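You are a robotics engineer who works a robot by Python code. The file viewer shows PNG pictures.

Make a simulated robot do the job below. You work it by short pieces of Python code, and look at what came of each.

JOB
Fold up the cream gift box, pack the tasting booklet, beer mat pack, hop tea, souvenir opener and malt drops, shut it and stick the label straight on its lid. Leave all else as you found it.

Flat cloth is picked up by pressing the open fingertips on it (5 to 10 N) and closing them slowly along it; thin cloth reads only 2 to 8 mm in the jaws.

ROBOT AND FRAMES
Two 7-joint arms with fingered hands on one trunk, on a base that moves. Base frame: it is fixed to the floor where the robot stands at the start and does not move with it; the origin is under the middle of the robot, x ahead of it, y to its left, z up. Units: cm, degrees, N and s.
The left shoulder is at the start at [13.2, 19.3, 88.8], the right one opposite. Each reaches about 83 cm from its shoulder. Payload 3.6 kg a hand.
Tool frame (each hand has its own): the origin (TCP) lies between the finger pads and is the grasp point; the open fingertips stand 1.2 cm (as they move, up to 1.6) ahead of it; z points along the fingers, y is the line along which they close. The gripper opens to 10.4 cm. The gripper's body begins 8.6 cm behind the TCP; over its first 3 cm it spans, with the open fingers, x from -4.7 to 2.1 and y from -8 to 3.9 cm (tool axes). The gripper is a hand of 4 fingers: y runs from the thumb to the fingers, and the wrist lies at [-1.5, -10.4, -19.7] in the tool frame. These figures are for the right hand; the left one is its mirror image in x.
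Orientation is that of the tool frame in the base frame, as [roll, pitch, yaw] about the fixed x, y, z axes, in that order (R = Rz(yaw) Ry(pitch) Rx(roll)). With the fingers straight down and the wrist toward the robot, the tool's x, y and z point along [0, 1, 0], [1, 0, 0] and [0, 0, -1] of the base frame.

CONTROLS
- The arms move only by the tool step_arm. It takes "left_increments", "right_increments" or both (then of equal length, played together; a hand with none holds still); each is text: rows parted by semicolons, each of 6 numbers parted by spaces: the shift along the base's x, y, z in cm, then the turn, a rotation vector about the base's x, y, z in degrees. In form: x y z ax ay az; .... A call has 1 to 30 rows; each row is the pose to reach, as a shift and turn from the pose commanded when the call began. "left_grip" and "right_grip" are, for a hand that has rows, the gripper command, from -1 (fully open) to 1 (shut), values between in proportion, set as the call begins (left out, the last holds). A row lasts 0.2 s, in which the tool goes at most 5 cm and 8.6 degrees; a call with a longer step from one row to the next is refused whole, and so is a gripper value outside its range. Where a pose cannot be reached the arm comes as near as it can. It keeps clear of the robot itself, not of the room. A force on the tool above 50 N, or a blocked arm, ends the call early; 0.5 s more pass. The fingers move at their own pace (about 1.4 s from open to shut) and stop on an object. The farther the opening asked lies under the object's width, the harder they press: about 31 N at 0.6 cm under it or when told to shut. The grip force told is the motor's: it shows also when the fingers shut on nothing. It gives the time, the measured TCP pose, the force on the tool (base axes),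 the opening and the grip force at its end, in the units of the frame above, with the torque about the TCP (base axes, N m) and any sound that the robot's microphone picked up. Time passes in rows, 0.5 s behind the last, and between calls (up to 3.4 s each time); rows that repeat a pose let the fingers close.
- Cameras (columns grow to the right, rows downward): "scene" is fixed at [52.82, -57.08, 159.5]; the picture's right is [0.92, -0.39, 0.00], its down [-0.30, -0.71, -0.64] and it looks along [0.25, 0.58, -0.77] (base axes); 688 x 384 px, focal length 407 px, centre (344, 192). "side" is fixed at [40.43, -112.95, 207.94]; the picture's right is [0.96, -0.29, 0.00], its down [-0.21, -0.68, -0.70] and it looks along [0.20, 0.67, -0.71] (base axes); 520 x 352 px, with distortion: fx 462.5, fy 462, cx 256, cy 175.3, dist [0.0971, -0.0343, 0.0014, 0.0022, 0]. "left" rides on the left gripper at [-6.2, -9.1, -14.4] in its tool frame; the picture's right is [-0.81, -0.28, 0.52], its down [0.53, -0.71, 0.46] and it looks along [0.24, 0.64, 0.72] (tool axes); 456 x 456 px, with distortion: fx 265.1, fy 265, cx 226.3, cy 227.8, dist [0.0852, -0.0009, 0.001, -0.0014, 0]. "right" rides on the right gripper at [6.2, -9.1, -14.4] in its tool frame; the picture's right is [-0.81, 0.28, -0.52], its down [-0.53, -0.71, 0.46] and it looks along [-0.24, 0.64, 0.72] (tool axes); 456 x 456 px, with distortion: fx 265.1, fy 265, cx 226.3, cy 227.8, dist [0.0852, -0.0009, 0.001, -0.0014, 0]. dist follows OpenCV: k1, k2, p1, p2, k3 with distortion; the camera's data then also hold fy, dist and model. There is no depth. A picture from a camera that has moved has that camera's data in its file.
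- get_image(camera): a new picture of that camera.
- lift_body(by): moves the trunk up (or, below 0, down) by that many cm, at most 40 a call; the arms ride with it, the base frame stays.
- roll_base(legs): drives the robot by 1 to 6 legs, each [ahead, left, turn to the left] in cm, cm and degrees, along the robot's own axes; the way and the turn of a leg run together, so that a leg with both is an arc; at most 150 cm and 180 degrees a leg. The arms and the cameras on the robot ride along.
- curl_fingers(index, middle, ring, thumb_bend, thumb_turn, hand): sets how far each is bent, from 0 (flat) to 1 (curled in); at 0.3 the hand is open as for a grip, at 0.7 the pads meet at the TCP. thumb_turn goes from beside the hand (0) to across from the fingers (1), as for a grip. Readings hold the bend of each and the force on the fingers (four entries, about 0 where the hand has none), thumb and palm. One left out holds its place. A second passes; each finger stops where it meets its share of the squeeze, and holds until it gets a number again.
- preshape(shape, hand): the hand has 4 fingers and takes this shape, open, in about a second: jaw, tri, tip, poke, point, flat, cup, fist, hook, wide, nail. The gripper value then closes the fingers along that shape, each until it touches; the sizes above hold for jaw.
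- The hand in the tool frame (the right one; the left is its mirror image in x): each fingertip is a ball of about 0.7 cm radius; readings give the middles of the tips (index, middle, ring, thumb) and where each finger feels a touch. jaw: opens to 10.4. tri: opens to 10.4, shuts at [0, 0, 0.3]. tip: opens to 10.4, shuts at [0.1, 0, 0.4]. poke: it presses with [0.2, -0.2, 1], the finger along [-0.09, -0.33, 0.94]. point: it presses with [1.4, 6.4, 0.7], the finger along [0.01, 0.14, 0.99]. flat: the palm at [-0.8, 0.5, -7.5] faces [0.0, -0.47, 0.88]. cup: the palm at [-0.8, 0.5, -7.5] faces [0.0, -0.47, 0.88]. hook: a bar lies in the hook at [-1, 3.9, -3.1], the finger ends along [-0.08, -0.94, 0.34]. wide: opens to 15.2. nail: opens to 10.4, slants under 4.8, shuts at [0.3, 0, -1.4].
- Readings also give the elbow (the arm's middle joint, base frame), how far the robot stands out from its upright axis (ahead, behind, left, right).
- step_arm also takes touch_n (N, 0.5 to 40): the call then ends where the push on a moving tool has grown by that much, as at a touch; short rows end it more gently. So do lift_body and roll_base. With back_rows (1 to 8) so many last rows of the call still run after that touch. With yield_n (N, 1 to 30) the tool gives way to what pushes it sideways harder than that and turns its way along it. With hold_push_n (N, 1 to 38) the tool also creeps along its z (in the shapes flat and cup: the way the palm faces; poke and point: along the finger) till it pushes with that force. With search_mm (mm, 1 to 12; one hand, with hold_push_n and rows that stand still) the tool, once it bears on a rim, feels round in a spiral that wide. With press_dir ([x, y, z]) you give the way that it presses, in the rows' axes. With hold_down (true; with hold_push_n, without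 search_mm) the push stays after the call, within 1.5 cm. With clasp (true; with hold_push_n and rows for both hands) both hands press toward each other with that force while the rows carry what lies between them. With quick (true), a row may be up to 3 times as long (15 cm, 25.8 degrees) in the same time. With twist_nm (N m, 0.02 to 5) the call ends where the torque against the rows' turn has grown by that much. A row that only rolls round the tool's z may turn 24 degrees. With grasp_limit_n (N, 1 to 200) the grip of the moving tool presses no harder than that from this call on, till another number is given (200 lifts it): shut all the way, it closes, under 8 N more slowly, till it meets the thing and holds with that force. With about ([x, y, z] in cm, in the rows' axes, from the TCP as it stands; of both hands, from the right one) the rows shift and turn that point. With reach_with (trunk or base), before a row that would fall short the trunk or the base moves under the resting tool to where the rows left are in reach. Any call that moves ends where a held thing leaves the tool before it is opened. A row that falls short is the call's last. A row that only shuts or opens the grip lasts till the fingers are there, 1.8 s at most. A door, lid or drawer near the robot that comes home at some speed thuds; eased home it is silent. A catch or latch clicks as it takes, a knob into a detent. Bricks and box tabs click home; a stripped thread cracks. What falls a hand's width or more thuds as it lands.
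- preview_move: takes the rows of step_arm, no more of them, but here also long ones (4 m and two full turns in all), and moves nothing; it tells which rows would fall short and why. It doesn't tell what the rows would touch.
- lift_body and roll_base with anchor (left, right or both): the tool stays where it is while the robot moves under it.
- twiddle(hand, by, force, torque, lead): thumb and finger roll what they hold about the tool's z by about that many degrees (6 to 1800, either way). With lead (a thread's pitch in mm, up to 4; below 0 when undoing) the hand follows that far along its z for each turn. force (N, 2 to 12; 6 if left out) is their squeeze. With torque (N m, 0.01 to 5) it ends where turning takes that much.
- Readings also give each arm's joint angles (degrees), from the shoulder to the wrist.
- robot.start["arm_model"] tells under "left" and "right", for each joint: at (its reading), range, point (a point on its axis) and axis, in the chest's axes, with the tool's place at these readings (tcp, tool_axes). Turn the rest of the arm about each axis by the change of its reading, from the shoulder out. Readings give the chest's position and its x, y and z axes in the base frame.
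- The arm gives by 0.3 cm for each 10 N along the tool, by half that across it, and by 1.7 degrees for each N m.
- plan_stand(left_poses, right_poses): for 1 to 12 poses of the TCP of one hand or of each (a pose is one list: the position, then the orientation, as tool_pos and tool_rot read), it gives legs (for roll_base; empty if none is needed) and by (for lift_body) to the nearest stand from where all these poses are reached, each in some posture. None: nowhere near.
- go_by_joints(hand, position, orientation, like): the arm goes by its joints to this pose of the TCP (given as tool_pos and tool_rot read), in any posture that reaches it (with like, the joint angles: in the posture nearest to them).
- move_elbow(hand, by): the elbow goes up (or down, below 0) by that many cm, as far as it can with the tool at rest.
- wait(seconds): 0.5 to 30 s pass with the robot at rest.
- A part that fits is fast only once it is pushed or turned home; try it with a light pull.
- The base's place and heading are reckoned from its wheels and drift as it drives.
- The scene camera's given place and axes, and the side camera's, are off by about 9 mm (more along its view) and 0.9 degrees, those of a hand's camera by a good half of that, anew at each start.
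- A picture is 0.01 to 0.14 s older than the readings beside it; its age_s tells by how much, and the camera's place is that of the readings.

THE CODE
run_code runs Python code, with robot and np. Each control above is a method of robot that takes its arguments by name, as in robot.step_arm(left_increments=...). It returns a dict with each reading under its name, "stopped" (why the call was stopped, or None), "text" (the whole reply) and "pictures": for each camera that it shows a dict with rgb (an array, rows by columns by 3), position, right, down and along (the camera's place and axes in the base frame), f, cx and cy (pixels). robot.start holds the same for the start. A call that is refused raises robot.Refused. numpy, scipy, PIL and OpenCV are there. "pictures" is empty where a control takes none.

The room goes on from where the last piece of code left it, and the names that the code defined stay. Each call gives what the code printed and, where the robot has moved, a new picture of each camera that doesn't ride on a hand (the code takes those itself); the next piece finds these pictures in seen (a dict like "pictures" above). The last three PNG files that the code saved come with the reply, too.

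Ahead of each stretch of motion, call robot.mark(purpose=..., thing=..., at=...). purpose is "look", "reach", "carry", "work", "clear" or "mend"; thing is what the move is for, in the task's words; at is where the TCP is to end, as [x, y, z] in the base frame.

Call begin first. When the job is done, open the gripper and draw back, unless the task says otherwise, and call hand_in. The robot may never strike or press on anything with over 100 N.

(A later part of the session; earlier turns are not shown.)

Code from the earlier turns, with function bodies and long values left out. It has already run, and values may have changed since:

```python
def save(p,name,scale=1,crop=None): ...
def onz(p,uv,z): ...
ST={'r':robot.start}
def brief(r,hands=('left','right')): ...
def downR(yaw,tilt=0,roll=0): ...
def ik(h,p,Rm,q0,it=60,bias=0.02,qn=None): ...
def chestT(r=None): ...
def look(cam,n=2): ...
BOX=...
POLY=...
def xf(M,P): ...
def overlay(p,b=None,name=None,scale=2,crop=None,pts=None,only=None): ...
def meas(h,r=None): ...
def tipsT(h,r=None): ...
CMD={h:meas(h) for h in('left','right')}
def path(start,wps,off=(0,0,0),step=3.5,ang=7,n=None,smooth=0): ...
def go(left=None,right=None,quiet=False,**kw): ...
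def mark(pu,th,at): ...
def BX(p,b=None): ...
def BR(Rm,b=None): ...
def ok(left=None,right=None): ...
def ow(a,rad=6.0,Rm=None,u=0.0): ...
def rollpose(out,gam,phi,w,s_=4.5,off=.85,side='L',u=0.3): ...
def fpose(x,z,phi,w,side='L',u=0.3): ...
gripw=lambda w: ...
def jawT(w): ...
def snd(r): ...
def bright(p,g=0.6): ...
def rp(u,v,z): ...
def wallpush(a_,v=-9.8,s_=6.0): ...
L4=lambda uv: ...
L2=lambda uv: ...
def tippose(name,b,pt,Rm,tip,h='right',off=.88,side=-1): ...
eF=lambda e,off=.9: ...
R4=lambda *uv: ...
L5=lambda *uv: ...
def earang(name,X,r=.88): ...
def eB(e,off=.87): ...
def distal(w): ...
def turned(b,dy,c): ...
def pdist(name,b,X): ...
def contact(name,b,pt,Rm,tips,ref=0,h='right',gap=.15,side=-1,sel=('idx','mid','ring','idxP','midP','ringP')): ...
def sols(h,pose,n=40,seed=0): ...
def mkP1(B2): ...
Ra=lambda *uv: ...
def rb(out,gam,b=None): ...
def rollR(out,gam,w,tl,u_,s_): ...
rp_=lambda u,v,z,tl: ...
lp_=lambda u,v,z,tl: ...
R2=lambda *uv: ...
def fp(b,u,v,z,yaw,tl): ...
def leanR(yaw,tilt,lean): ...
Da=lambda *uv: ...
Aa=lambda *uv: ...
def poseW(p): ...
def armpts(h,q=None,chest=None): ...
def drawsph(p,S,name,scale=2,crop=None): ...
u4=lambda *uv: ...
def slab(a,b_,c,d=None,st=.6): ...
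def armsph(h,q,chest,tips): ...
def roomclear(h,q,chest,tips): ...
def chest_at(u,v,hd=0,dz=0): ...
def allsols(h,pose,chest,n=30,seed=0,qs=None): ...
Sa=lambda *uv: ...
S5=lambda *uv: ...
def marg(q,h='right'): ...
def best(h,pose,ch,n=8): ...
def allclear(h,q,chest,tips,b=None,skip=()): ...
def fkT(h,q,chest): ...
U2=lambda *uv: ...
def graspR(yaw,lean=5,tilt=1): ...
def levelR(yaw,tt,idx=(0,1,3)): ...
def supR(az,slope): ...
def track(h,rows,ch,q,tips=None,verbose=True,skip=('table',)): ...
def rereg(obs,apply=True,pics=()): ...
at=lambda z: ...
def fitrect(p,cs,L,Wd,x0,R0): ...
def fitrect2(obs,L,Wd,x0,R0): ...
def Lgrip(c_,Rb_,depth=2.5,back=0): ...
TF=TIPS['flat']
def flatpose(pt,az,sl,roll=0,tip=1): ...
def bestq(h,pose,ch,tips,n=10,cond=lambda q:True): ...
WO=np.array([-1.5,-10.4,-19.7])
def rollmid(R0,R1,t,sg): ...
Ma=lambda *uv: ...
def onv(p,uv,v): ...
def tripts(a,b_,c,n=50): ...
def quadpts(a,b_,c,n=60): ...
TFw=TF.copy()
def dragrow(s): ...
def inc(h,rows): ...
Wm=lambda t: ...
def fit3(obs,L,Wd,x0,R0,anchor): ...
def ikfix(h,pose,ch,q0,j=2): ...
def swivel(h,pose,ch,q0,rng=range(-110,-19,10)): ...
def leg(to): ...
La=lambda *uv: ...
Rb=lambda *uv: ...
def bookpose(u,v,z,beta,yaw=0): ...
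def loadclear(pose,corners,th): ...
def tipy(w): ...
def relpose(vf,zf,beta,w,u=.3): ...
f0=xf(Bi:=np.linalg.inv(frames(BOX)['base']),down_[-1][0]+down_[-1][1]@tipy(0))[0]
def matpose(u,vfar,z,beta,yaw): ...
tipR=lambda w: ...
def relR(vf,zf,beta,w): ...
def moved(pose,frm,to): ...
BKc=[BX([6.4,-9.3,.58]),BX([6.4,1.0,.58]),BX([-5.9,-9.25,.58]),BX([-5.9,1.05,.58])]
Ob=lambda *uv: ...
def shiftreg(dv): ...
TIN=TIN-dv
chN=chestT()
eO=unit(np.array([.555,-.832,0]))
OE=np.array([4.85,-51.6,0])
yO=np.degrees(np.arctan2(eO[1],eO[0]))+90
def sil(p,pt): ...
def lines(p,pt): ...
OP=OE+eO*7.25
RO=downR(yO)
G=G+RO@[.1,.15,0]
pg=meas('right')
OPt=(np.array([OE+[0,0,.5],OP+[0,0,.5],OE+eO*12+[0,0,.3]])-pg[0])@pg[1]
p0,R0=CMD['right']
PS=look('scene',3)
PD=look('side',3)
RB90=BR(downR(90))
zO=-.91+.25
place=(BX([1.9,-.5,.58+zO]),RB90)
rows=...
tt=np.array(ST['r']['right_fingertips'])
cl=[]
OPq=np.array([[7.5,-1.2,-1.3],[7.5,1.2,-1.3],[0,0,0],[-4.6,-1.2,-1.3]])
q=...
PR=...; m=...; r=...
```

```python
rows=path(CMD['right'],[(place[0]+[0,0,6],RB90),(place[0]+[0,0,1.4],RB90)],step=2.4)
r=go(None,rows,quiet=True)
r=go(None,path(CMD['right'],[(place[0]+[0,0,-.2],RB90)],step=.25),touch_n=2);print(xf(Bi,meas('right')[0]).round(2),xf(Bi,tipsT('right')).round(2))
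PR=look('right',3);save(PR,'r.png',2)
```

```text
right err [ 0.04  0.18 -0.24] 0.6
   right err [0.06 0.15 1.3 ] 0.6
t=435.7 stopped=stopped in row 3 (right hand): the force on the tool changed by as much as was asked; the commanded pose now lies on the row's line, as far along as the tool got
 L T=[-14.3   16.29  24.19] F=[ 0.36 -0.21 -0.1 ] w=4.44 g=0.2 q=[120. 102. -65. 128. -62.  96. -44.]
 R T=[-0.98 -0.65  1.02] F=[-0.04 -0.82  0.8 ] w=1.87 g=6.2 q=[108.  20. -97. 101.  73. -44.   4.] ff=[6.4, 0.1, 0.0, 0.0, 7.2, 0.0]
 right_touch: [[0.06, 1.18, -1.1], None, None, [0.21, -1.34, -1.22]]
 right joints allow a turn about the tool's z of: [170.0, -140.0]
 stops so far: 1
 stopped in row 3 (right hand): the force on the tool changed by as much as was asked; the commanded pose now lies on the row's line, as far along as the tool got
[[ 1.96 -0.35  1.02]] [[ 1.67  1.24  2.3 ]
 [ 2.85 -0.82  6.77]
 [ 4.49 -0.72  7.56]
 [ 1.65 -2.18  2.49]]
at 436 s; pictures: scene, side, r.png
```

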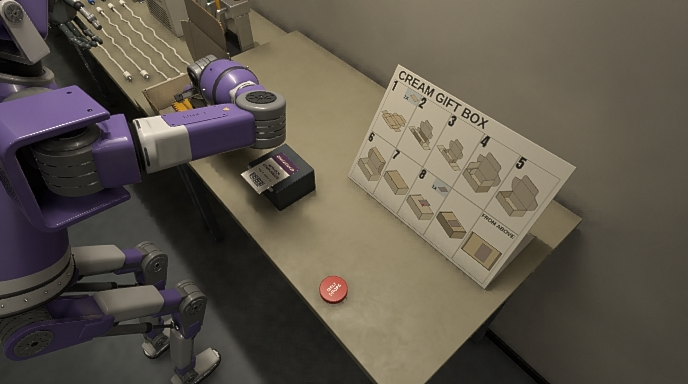

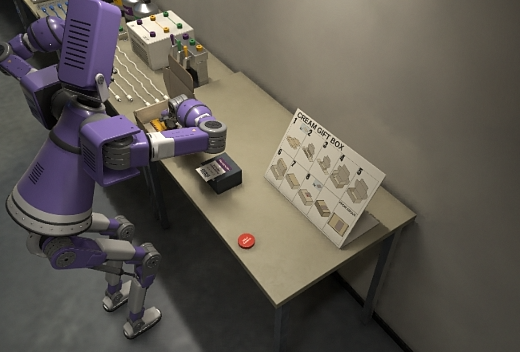

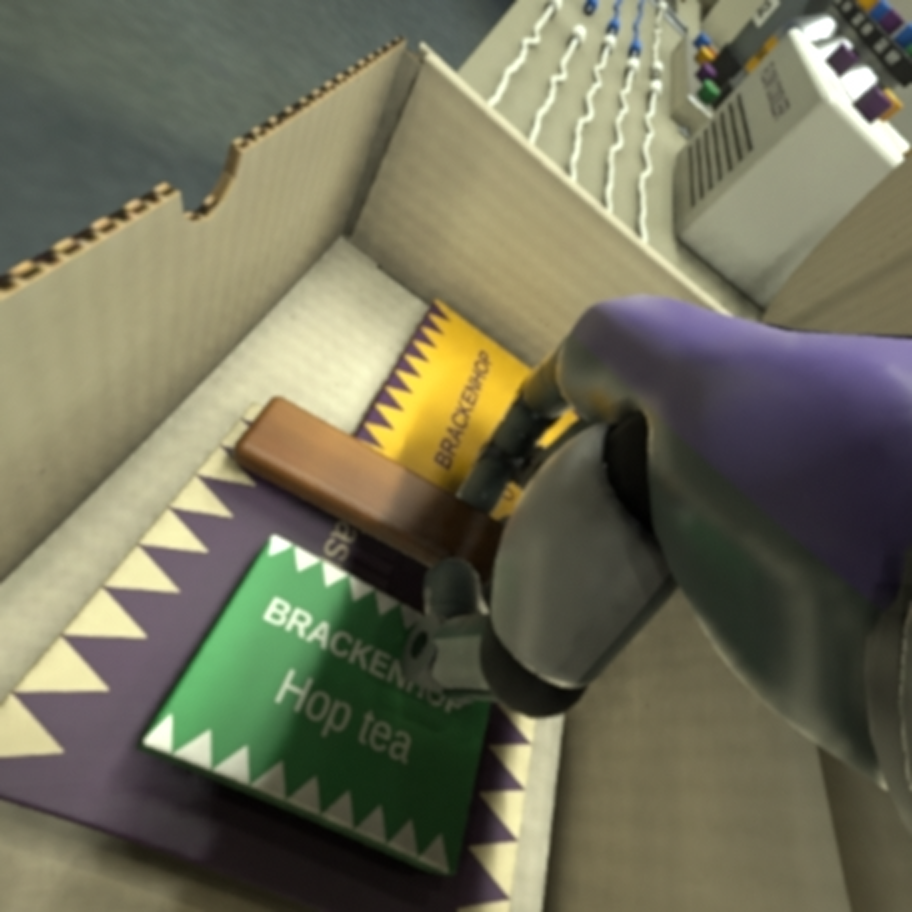

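```python
mark('clear','souvenir opener',place[0]+[0,0,11])
p0,R0=CMD['right']
r=go(None,[(p0+[0,0,.05],R0),(p0+[0,0,.1],R0),(p0+[0,0,.4],R0),(p0+[0,0,2],R0),(p0+[-.3,-.3,5],R0),(p0+[-.7,-1,8],R0),(p0+[-1.2,-2,10.5],R0)],right_grip=gripw(3.8));snd(r)
PR=look('right',4);PL=look('left',3);save(PR,'r.png',2);save(PL,'l.png',4,(250,180,456,400))
```

```text
right err [-0.18 -0.27 -0.06] 0.4
t=438.4 stopped=None
 L T=[-14.3   16.29  24.18] F=[0.34 0.11 0.6 ] w=4.44 g=0.0 q=[120. 102. -65. 128. -62.  96. -44.] ff=[0.1, 0.0, 0.0, 0.0, 0.0, 0.0]
 R T=[-2.37 -2.92 11.46] F=[ 0.34 -0.62 -0.5 ] w=3.94 g=0.0 q=[118.  25. -91. 111.  83. -52.   8.] ff=[0.0, 0.0, 0.1, 0.0, 0.1, 0.1]
 right joints allow a turn about the tool's z of: [160.0, -170.0]
 stops so far: 1
[]
at 438 s; pictures: scene, side, r.png, l.png
```

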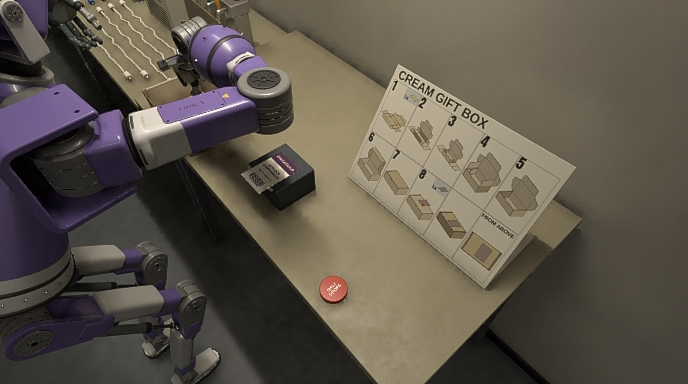

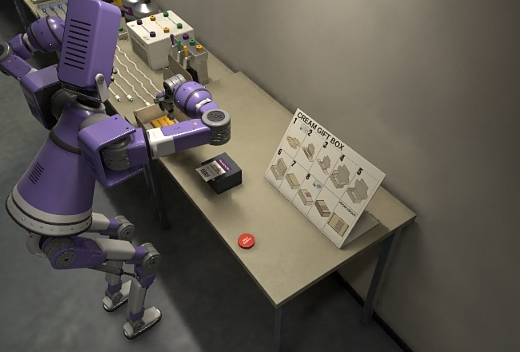

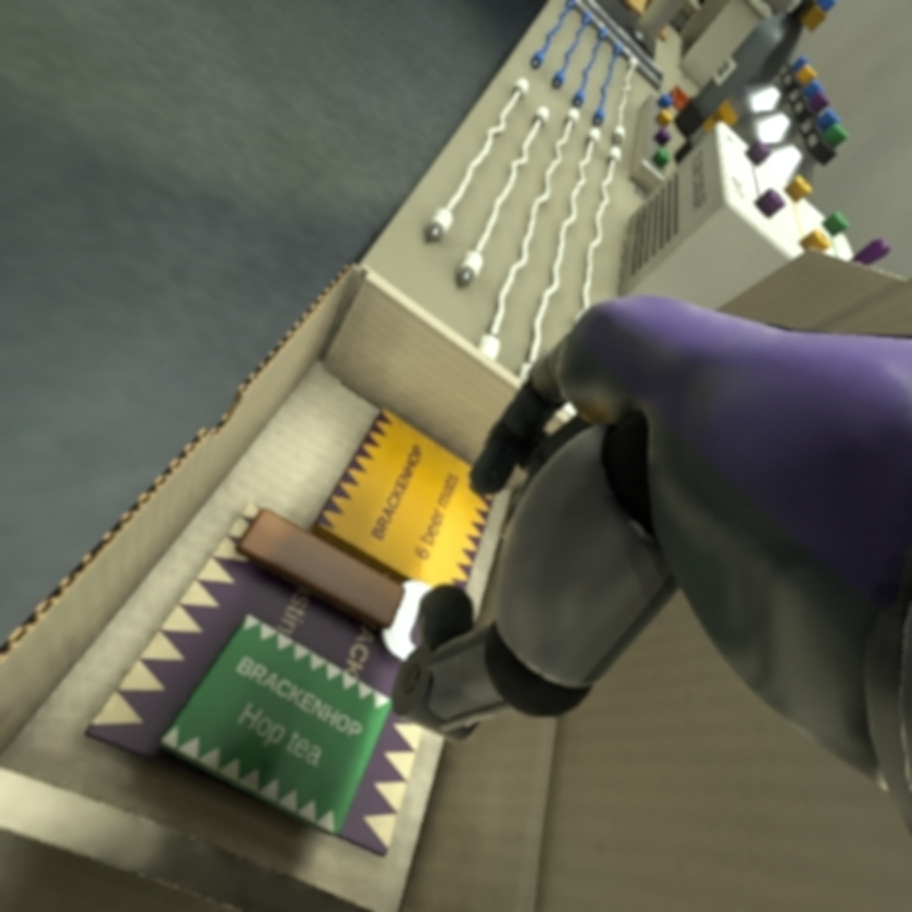

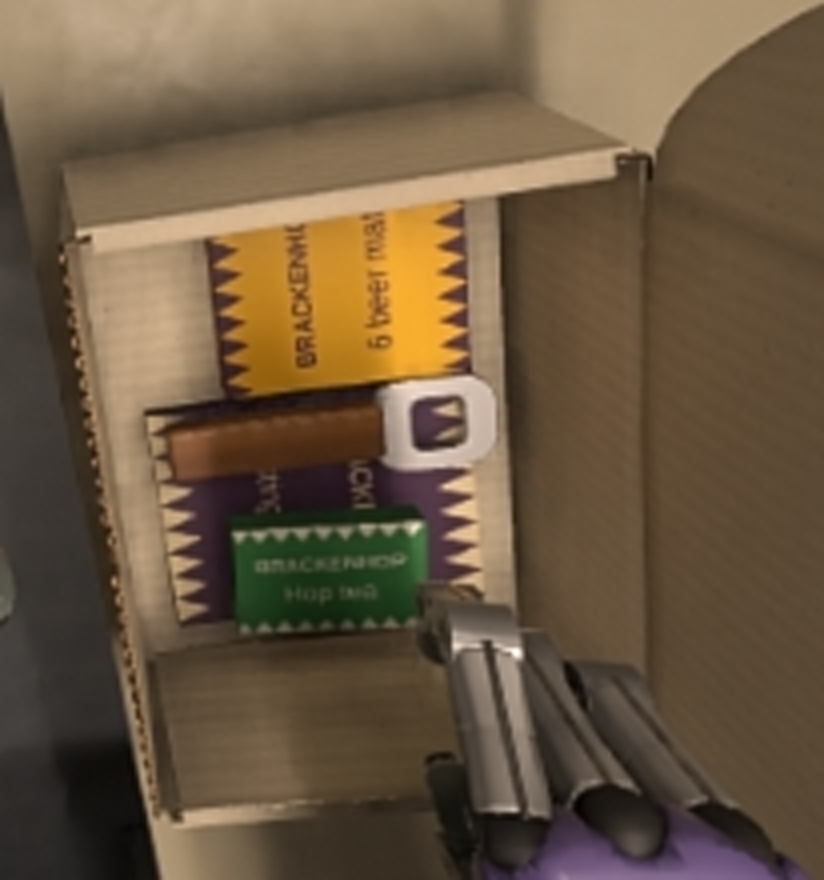

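```python
print('tea',[xf(Bi,onz(PR,U2(*a),1.63))[0].round(1).tolist() for a in((162,743),(338,834),(248,614))],'opener end',xf(Bi,onz(PR,U2(250,525),1.3)).round(1))
RTn=downR(45);print(TIN)
rows=path(CMD['right'],[(np.array([-2.5,-12,14]),downR(84)),(np.array([0,-32,14.5]),downR(66)),(np.array([-2,-52,13]),downR(52)),(TIN+[0,0,6.5],RTn)],step=4.3,smooth=2)
q=np.array(ST['r']['right_joint angles']);cl=[]
for i,p in enumerate(rows):
    q,e=ik('right',chN[1].T@(p[0]-chN[0]),chN[1].T@p[1],q);cl.append((allclear('right',q,chN,jawT(4))[0][0],int(q[3])))
print(cl,q.round(0))
if ok(None,rows):
    mark('reach','malt drops',TIN+[0,0,.9])
    r=go(None,rows,right_grip=-.8,quiet=True)
    r=robot.preshape(shape='tri',hand='right');brief(r,('right',))
    PR=look('right',4);an=np.radians(np.arange(0,360,30));overlay(PR,BOX,'r.png',2,pts=TIN+np.c_[2.86*np.cos(an),2.86*np.sin(an),1.2+0*an],only=[])
```

```text
tea [[-3.7, -9.0, 1.6], [3.7, -9.4, 1.6], [-3.5, -4.0, 1.6]] opener end [[-5.5 -0.4  1.3]]
[ -7.09 -66.38   0.  ]
[(3.9, 116), (3.8, 122), (3.5, 126), (2.8, 129), (2.1, 131), (4.9, 131), (5.9, 131), (5.7, 131), (5.4, 129), (5.2, 127), (5.4, 123), (7.4, 119), (10.1, 115), (8.9, 110), (7.2, 105), (5.6, 98)] [ 121.  118. -103.   98.  123.  -60.  -69.]
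   right err [-0.03 -0.01 -0.19] 0.2
t=443.0 stopped=None
 R T=[ -7.12 -66.37   6.33] F=[-0.22 -1.08  0.3 ] w=9.98 g=0.1 q=[ 120.  118. -101.   99.  124.  -61.  -69.] ff=[0.0, 0.0, 0.1, 0.0, 0.0, 0.0]
 stops so far: 1
at 443 s; pictures: scene, side, r.png
```

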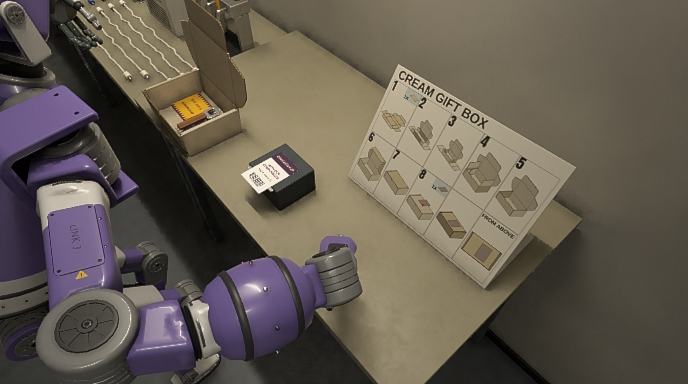

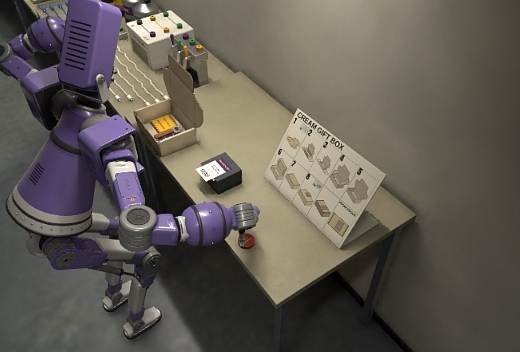

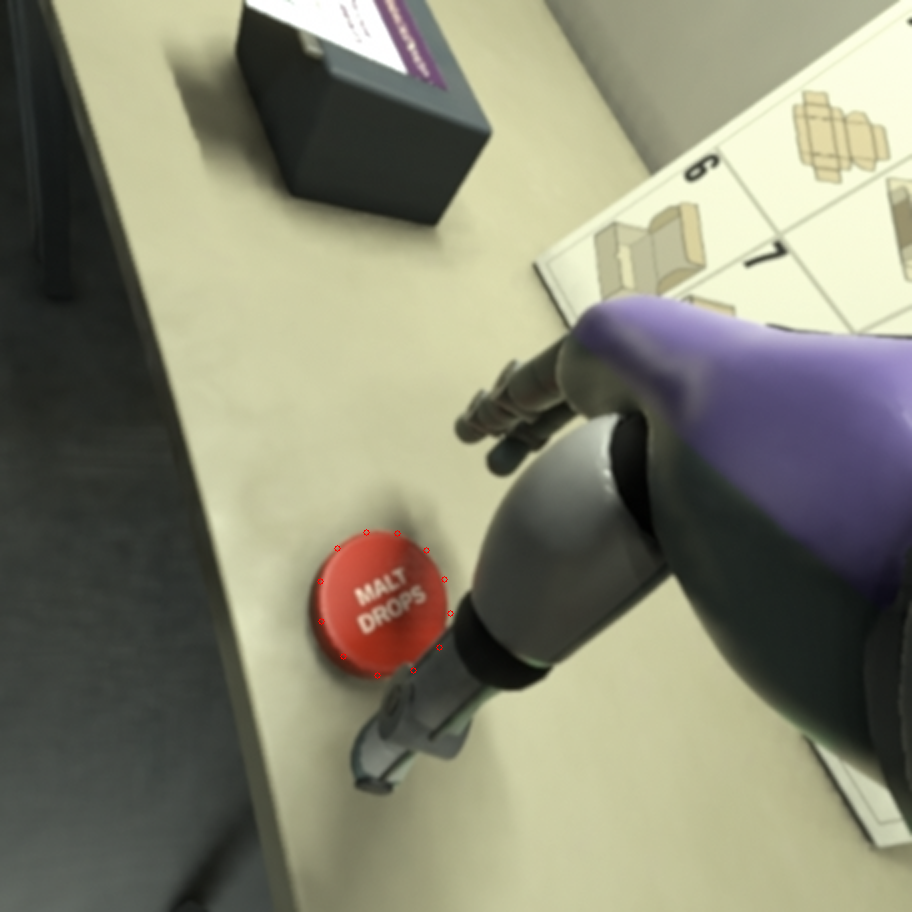

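```python
import inspect
pR=look('right'); pS=look('scene')
th=np.linspace(0,2*np.pi,24)
ring=[(TIN[0]+2.85*np.cos(t),TIN[1]+2.85*np.sin(t),1.2) for t in th]
overlay(pR,None,'a.png',2,None,ring,only=[])
save(pS,'b.png',2)
print(tipsT('right'))
print(meas('right'))
print(gripw(7.4),gripw(10))
print(POLY.keys())
```

```text
[[ -3.68 -61.7    6.01]
 [ -2.6  -63.13   5.97]
 [ -5.84 -68.57  11.93]
 [-11.3  -70.52   6.2 ]]
(array([ -7.12, -66.37,   6.33]), array([[-0.71,  0.7 , -0.  ],
       [ 0.7 ,  0.71, -0.  ],
       [ 0.  , -0.  , -1.  ]]))
-0.42307692307692313 -0.9230769230769229
dict_keys(['base', 'front', 'back', 'lid', 'tuck', 'flapL', 'earFL', 'earBL', 'outL', 's1L', 's2L', 'flapR', 'earFR', 'earBR', 'outR', 's1R', 's2R'])
at 443 s; pictures: a.png, b.png
```

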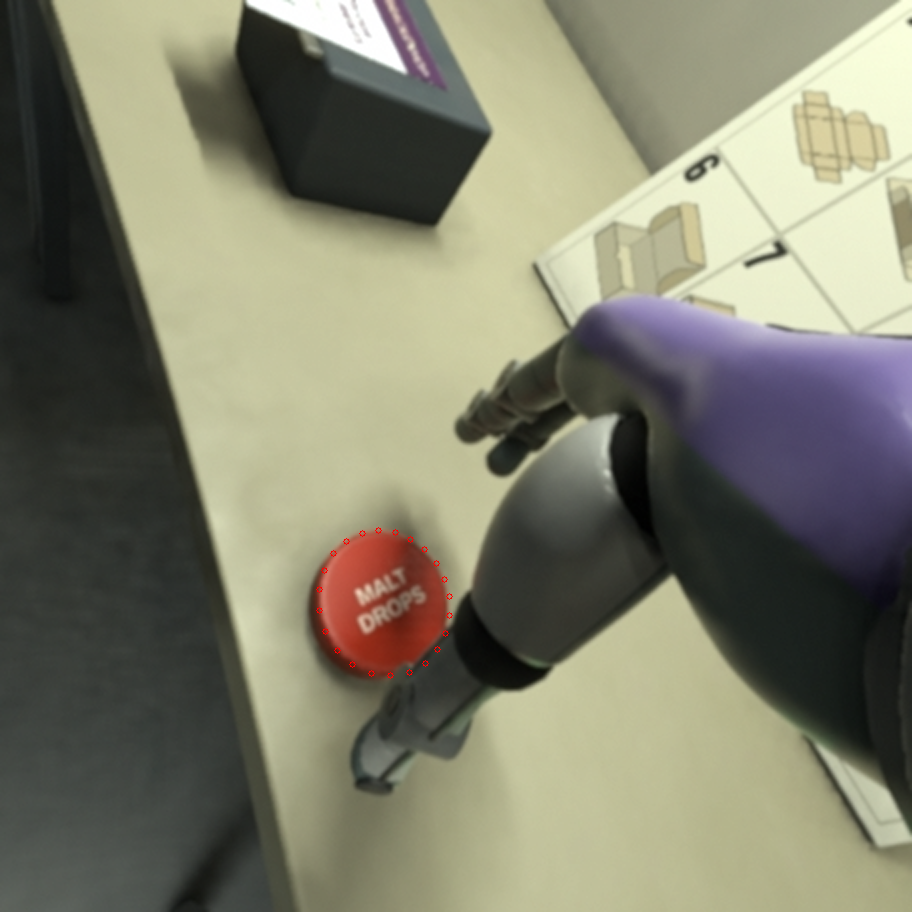

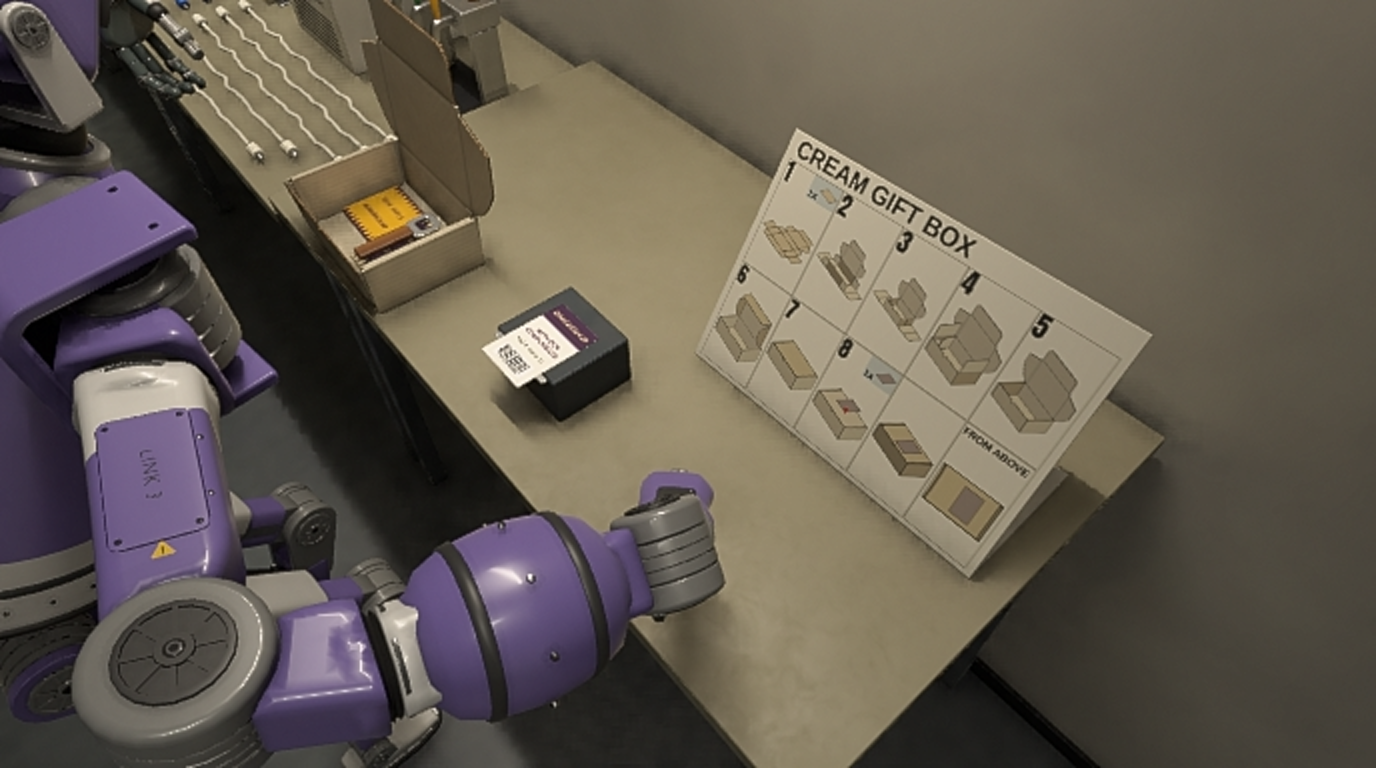

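```python
for k,v in POLY.items(): print(k,np.round(np.array(v),2).tolist())
print(TF,TFw,WO)
```

```text
base [[-8.13, -12.05], [8.13, -12.05], [8.13, 12.05], [-8.13, 12.05]]
front [[-8.13, -11.8], [-8.13, 11.8], [-15.75, 11.8], [-15.75, 1.1], [-14.7, 0.5], [-14.7, -0.5], [-15.75, -1.1], [-15.75, -11.8]]
back [[8.13, -11.8], [15.8, -11.8], [15.8, 11.8], [8.13, 11.8]]
lid [[15.8, -10.95], [31.2, -10.95], [31.2, 10.95], [15.8, 10.95]]
tuck [[31.2, -10.7], [36.8, -10.7], [38.0, -10.1], [38.5, -8.9], [38.5, 8.9], [38.0, 10.1], [36.8, 10.7], [31.2, 10.7]]
flapL [[15.95, 10.95], [16.1, 12.2], [17.3, 14.2], [19.5, 16.2], [22.6, 17.9], [28.05, 17.9], [30.4, 10.95]]
earFL [[-8.4, 11.8], [-8.4, 19.2], [-13.9, 19.2], [-15.2, 16.85], [-15.5, 11.8]]
earBL [[8.4, 11.8], [8.4, 19.2], [13.9, 19.2], [15.2, 16.85], [15.5, 11.8]]
outL [[-8.1, 12.05], [8.1, 12.05], [8.1, 19.8], [-8.1, 19.8]]
s1L [[-7.75, 19.8], [7.75, 19.8], [7.75, 20.55], [-7.75, 20.55]]
s2L [[-7.75, 20.55], [7.75, 20.55], [7.35, 28.2], [-7.35, 28.2]]
flapR [[15.95, -10.95], [16.1, -12.2], [17.3, -14.2], [19.5, -16.2], [22.6, -17.9], [28.05, -17.9], [30.4, -10.95]]
earFR [[-8.4, -11.8], [-8.4, -19.2], [-13.9, -19.2], [-15.2, -16.85], [-15.5, -11.8]]
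earBR [[8.4, -11.8], [8.4, -19.2], [13.9, -19.2], [15.2, -16.85], [15.5, -11.8]]
outR [[-8.1, -12.05], [8.1, -12.05], [8.1, -19.8], [-8.1, -19.8]]
s1R [[-7.75, -19.8], [7.75, -19.8], [7.75, -20.55], [-7.75, -20.55]]
s2R [[-7.75, -20.55], [7.75, -20.55], [7.35, -28.2], [-7.35, -28.2]]
[[ 1.18  9.67 -2.5 ]
 [-1.02 10.53 -2.07]
 [-3.11  9.7  -2.36]
 [ 4.07  5.69 -4.7 ]] [[ 1.18  9.67 -2.5 ]
 [-1.02 10.53 -2.07]
 [-3.11  9.7  -2.36]
 [ 4.6   5.4  -4.7 ]] [ -1.5 -10.4 -19.7]
at 443 s; pictures: none, as the robot has not moved
```

```python
Rt=downR(45)
p0=np.array([TIN[0]-0.05,TIN[1],0])
rows=path(CMD['right'],[(p0+[0,0,1.9],Rt)],step=1.2)
r=go(right=rows,right_grip=gripw(7.6))
print(tipsT('right'))
pR=look('right'); overlay(pR,None,'a.png',2,None,ring,only=[])
```

```text
right err [-0.19 -0.07 -0.26] 0.2
t=444.3 stopped=None
 L T=[-14.29  16.3   24.19] F=[ 0.56 -0.58  0.4 ] w=4.44 g=0.1 q=[120. 102. -64. 128. -61.  96. -43.] ff=[0.0, 0.0, 0.1, 0.0, 0.0, 0.0]
 R T=[ -7.33 -66.45   1.64] F=[ 0.01 -0.32 -0.4 ] w=7.93 g=2.0 q=[ 123.  116. -111.   96.  125.  -55.  -75.] ff=[0.0, 0.1, 0.0, 0.0, 0.1, 0.0]
 right joints allow a turn about the tool's z of: [30.0, -130.0]
 stops so far: 1
[[ -4.73 -62.68   1.21]
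 [ -3.47 -63.9    1.25]
 [ -6.05 -68.65   7.24]
 [-10.68 -69.75   1.29]]
at 444 s; pictures: scene, side, a.png
```

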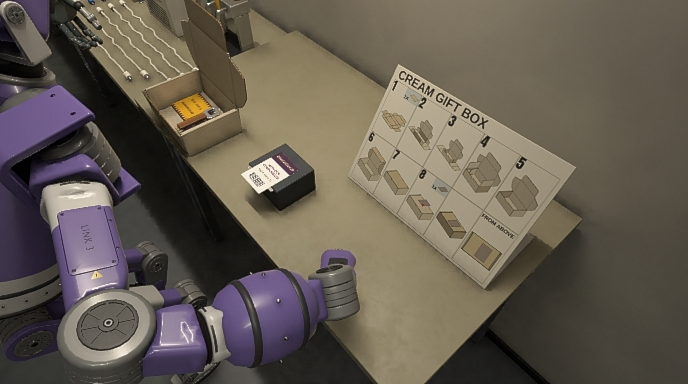

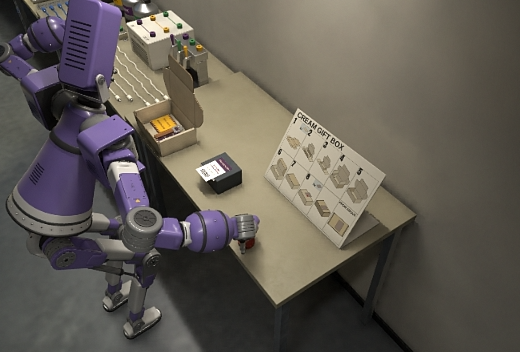

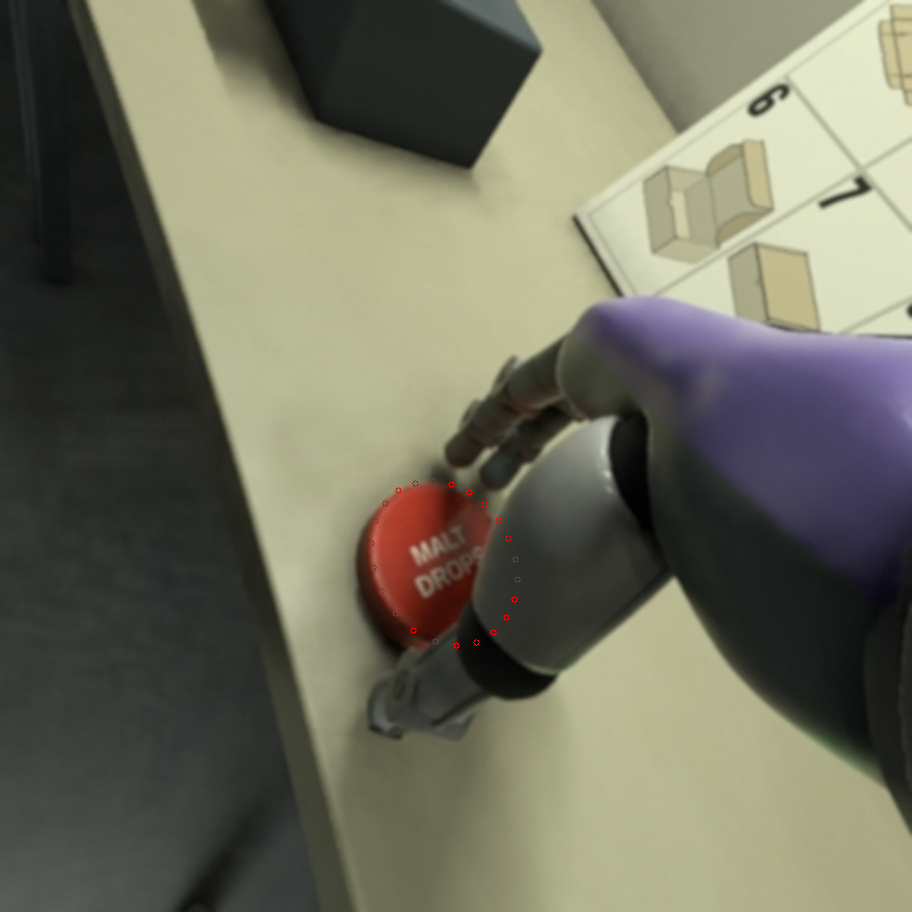

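```python
rows=path(CMD['right'],[(p0+[0.1,0,0.75],Rt)],step=.35)
r=go(right=rows,touch_n=2.5)
print(tipsT('right'))
m=meas('right')
CMD['right']=(m[0]+[0,0,0.12],Rt) if False else CMD['right']
r=go(right=[(CMD['right'][0]+[0,0,0.08 if r['stopped'] else 0],CMD['right'][1])],right_grip=1,grasp_limit_n=10)
print(tipsT('right'))
pR=look('right'); overlay(pR,None,'a.png',2,None,ring,only=[])
```

```text
right err [-0.07  0.01  0.09] 0.2
t=445.7 stopped=stopped in row 4 (right hand): the force on the tool changed by as much as was asked; the commanded pose now lies on the row's line, as far along as the tool got
 L T=[-14.3   16.3   24.19] F=[-0.16 -0.89 -0.6 ] w=4.44 g=0.0 q=[120. 102. -64. 128. -61.  96. -43.] ff=[0.1, 0.0, 0.0, 0.0, 0.0, 0.1]
 R T=[ -7.11 -66.37   0.84] F=[-0.37 -1.25  1.5 ] w=7.61 g=0.2 q=[ 123.  116. -113.   95.  125.  -54.  -76.] ff=[0.0, 0.7, 0.0, 0.1, 0.0, 0.0]
 right_touch: [None, [-1.14, 4.59, 1.21], None, None]
 right joints allow a turn about the tool's z of: [30.0, -130.0]
 stops so far: 1
 stopped in row 4 (right hand): the force on the tool changed by as much as was asked; the commanded pose now lies on the row's line, as far along as the tool got
[[ -4.57 -62.54   0.46]
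 [ -3.25 -63.82   0.46]
 [ -5.93 -68.69   6.29]
 [-10.37 -69.66   0.5 ]]
   right err [-0.03 -0.16  0.1 ] 0.1
t=447.2 stopped=None
 L T=[-14.29  16.3   24.19] F=[-0.68  0.52 -0.4 ] w=4.44 g=0.1 q=[120. 102. -64. 128. -61.  96. -43.] ff=[0.1, 0.0, 0.0, 0.0, 0.0, 0.1]
 R T=[ -7.14 -66.53   1.02] F=[ 0.23 -0.28 -0.3 ] w=5.38 g=7.7 q=[ 123.  116. -113.   96.  125.  -54.  -76.] ff=[1.1, 0.0, 0.0, 0.0, 0.8, 0.0]
 right_touch: [[0.72, 2.57, 0.54], None, None, [0.0, -3.01, 0.33]]
 right joints allow a turn about the tool's z of: [30.0, -130.0]
 stops so far: 1
[[ -5.6  -63.66   0.59]
 [ -4.13 -64.77   0.65]
 [ -5.94 -68.85   6.47]
 [ -9.73 -69.11   0.72]]
at 447 s; pictures: scene, side, a.png
```

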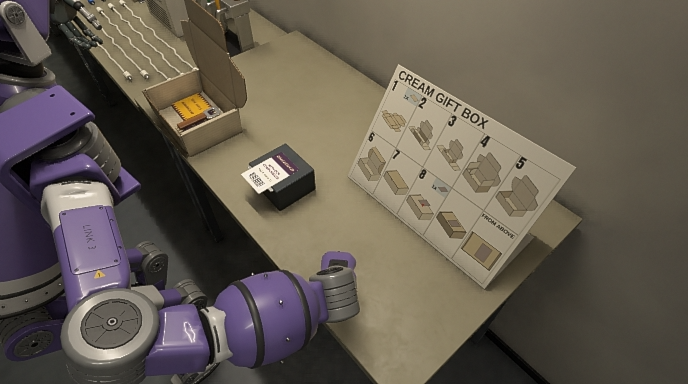

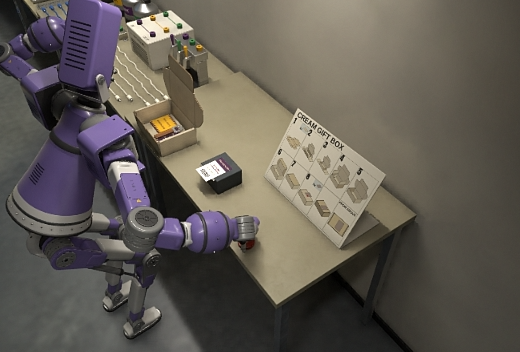

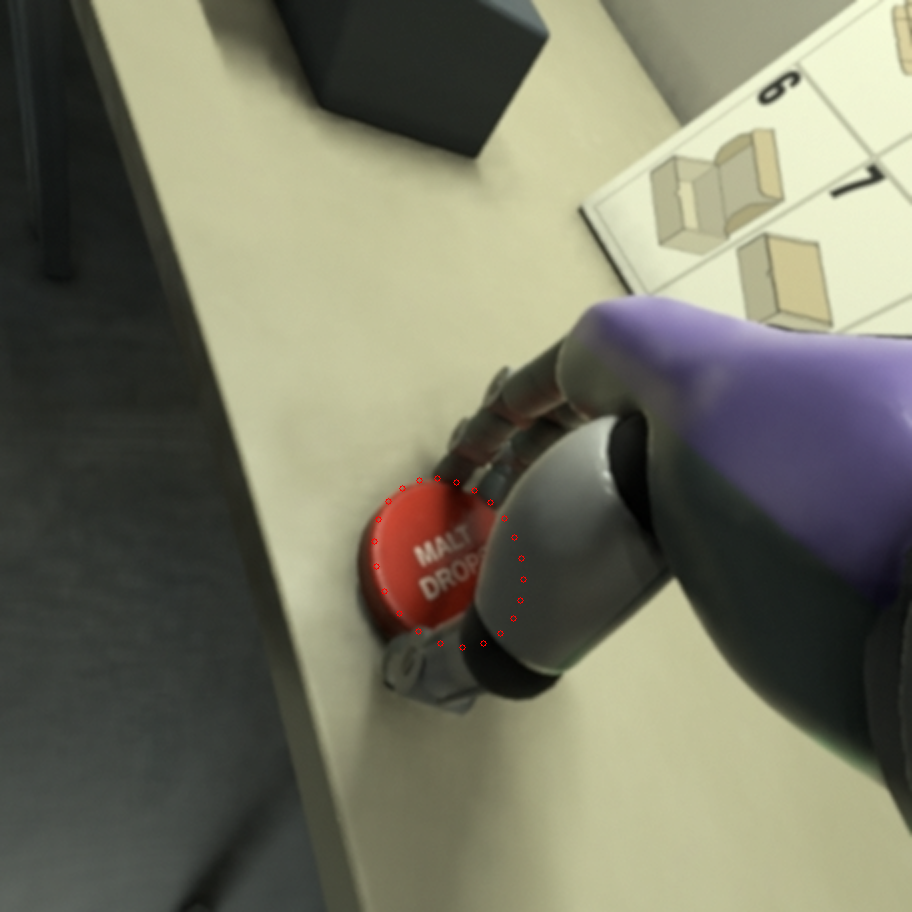

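```python
mark('carry','malt drops',BX([1.7,5.3,2.0]))
c=CMD['right'][0]
rows=[(c+[0,0,dz],Rt) for dz in (0.1,0.4,1.0,2.0,3.4,5.0)]
r=go(right=rows)
print(tipsT('right'))
pR=look('right'); m=meas('right')
ring2=[(m[0][0]+2.85*np.cos(t),m[0][1]+2.85*np.sin(t),m[0][2]+0.2) for t in th]
overlay(pR,None,'a.png',2,None,ring2,only=[])
```

```text
right err [-0.01 -0.09  0.24] 0.2
t=448.9 stopped=None
 L T=[-14.3   16.29  24.19] F=[-0.2   0.37 -0.1 ] w=4.44 g=0.0 q=[120. 102. -64. 128. -61.  96. -43.] ff=[0.0, 0.1, 0.0, 0.0, 0.0, 0.0]
 R T=[ -7.12 -66.46   6.16] F=[-0.19  0.06 -0.3 ] w=5.03 g=9.5 q=[ 120.  118. -102.   98.  124.  -60.  -70.] ff=[4.9, 4.7, 0.1, 0.0, 9.4, 0.0]
 right_touch: [[0.75, 2.75, 0.4], [-0.78, 2.83, 0.42], None, [-0.08, -2.82, 0.31]]
 right joints allow a turn about the tool's z of: [40.0, -130.0]
 stops so far: 1
[[ -5.58 -63.59   5.73]
 [ -4.19 -64.85   5.78]
 [ -5.64 -68.51  12.76]
 [ -9.43 -68.74   5.81]]
at 449 s; pictures: scene, side, a.png
```

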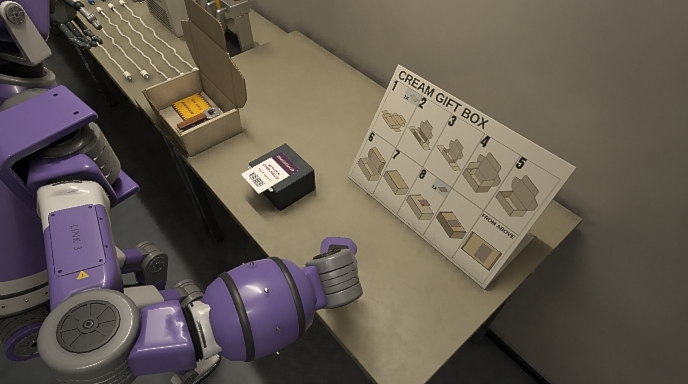

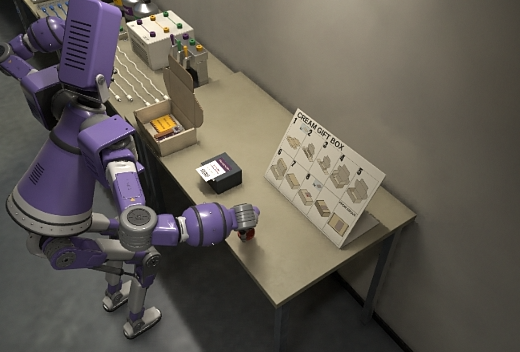

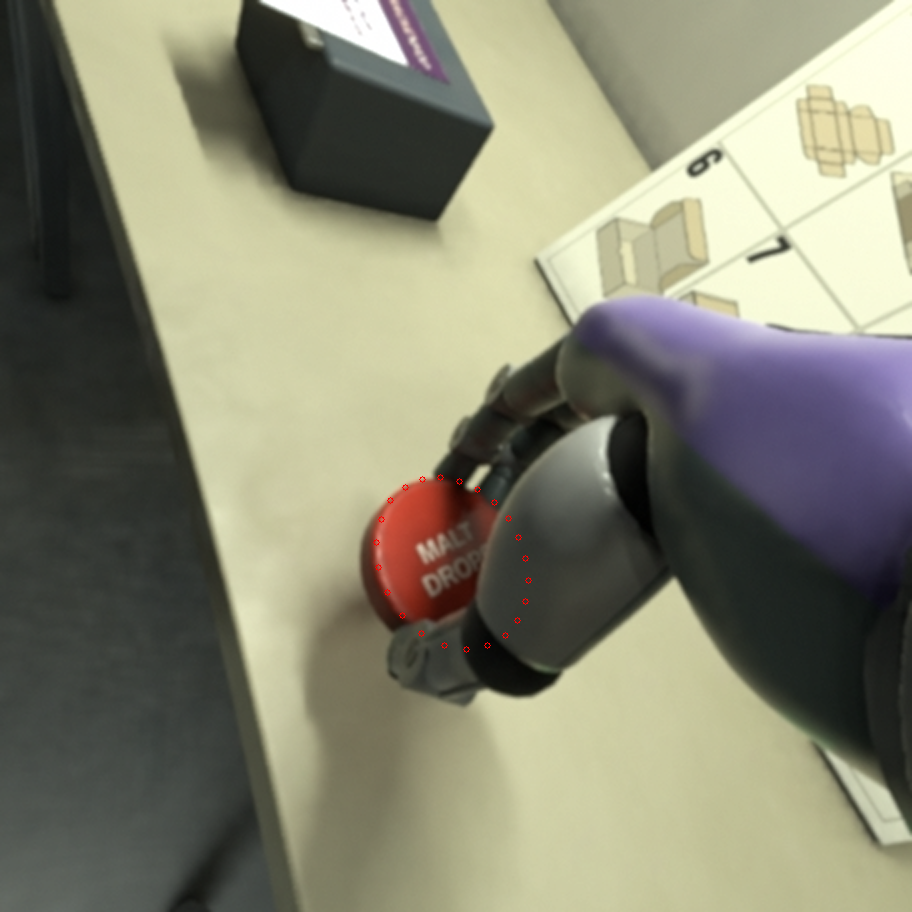

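```python
S3=(-60,0,0)
lg,S2n=leg(S3);print(lg,S2n)
tipsR=np.array(ST['r']['right_fingertips'])
tipsL=np.array(ST['r']['left_fingertips'])*[-1,1,1]
qR=np.array(ST['r']['right_joint angles']);qL=np.array(ST['r']['left_joint angles'])
chN=chestT();ch3=chest_at(*S3)
print('from S2 direct')
for yaw in (45,60,75):
    rows=path(CMD['right'],[([-3,-55,13.5],downR(45)),([0,-35,14.5],downR(55)),([-3.5,-18,14.5],downR(yaw)),(BX([0,5,13]),downR(yaw)),(BX([1.7,5.3,2.0]),downR(yaw))],step=4.5)
    q=track('right',rows,chN,qR,tipsR,verbose=(yaw==60))
for f in np.linspace(0,1,5):
    st=S2n+(np.array(S3)-S2n)*f
    print(f,moved(CMD['left'],S2n,st)[0].round(1),allclear('left',qL,chest_at(*st),tipsL,skip=('table',)))
```

```text
[-16.2, 19.3, -8.3] [-42.57 -18.17   8.33]
from S2 direct
   19 [-1.1  5.   2. ] [107.   5. -96. 102.  40. -70.  68.]  [(0.9, 'base', 'idx'), (1.3, 's2L', 'idxP')]
   0 [ -5.9 -63.    8.2] [119. 118. -97. 106. 121. -59. -61.]  [(16.0, 'disp', 'idxP'), (18.1, 'label', 'idxP')]
   1 [ -4.6 -59.5  10.5] [117. 117. -92. 112. 118. -58. -52.]  [(13.3, 'disp', 'idx'), (15.4, 'label', 'idx')]
   2 [ -3.4 -56.1  12.8] [116. 115. -87. 117. 115. -58. -42.]  [(10.8, 'disp', 'idx'), (12.8, 'label', 'idx')]
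   3 [ -2.6 -52.1  13.6] [115. 112. -85. 122. 112. -57. -34.]  [(8.0, 'disp', 'idx'), (9.6, 'label', 'idx')]
   4 [ -1.9 -47.9  13.9] [114. 108. -83. 127. 107. -55. -26.]  [(5.9, 'disp', 'idx'), (6.7, 'label', 'idx')]
   5 [ -1.3 -43.7  14.1] [114. 102. -81. 130. 103. -55. -18.]  [(5.5, 'label', 'idx'), (5.8, 'disp', 'idx')]
   6 [ -0.7 -39.4  14.3] [114.  95. -80. 133.  98. -55.  -9.]  [(5.8, 'label', 'idx'), (6.0, 'disp', 'idx')]
   7 [ -0.  -35.2  14.5] [114.  88. -79. 134.  93. -56.  -1.]  [(6.0, 'label', 'th'), (6.2, 'disp', 'idx')]
   8 [ -0.8 -31.   14.5] [114.  81. -79. 137.  87. -57.  10.]  [(6.0, 'label', 'th'), (6.2, 'disp', 'th')]
   9 [ -1.7 -26.8  14.5] [115.  73. -79. 139.  81. -59.  20.]  [(5.0, 'flapR', 'midP'), (6.4, 'disp', 'th')]
   10 [ -2.6 -22.6  14.5] [115.  64. -80. 140.  76. -62.  29.]  [(4.0, 'flapR', 'midP'), (7.8, 'lid', 'midP')]
   11 [ -3.4 -18.4  14.5] [116.  55. -81. 140.  71. -65.  36.]  [(4.7, 'flapR', 'ringP'), (5.7, 'lid', 'midP')]
   12 [ -3.4 -14.1  14.2] [116.  45. -82. 136.  67. -67.  43.]  [(4.5, 'flapR', 'palm'), (4.9, 'lid', 'palm')]
   13 [-3.3 -9.8 14. ] [116.  36. -83. 131.  64. -69.  47.]  [(4.3, 'lid', 'palm'), (4.4, 'tuck', 'palm')]
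   14 [-3.1 -5.5 13.7] [116.  27. -84. 125.  62. -70.  49.]  [(4.3, 'lid', 'palm'), (4.4, 'tuck', 'palm')]
   15 [-3.  -1.3 13.4] [116.  19. -85. 119.  60. -71.  51.]  [(4.3, 'lid', 'palm'), (4.4, 'tuck', 'palm')]
   16 [-2.9  3.  13.1] [116.  11. -85. 111.  59. -70.  51.]  [(4.2, 'lid', 'palm'), (4.5, 'tuck', 'palm')]
   17 [-2.4  4.8 10.5] [114.   8. -88. 107.  56. -68.  50.]  [(3.1, 's1L', 'idx'), (3.1, 's2L', 'idx')]
   18 [-1.8  4.9  6.2] [110.   8. -91. 104.  51. -64.  50.]  [(1.5, 's1L', 'idx'), (1.5, 's2L', 'idx')]
   19 [-1.1  5.   2. ] [106.   8. -94. 100.  47. -60.  49.]  [(0.8, 's2L', 'idxP'), (0.9, 'base', 'idx')]
   19 [-1.1  5.   2. ] [106.  10. -93.  97.  59. -52.  27.]  [(0.1, 's2L', 'midP'), (0.6, 'earBL', 'midP')]
0.0 [-14.3  16.3  24.2] [(16.4, 'outL', 'idx'), (16.5, 'front', 'idx'), (16.5, 's1L', 'idx')]
0.25 [-17.4  19.8  24.2] [(18.8, 'front', 'idx'), (18.8, 'outL', 'idx'), (18.9, 's1L', 'idx')]
0.5 [-20.6  23.2  24.2] [(21.9, 'front', 'idx'), (21.9, 'outL', 'idx'), (22.0, 's1L', 'idx')]
0.75 [-23.8  26.6  24.2] [(25.4, 'front', 'idx'), (25.4, 'outL', 'idx'), (25.5, 'earFL', 'idx')]
1.0 [-27.   30.   24.2] [(28.9, 'table2', 'idx'), (29.2, 'front', 'idx'), (29.2, 'outL', 'idx')]
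at 449 s; pictures: none, as the robot has not moved
```

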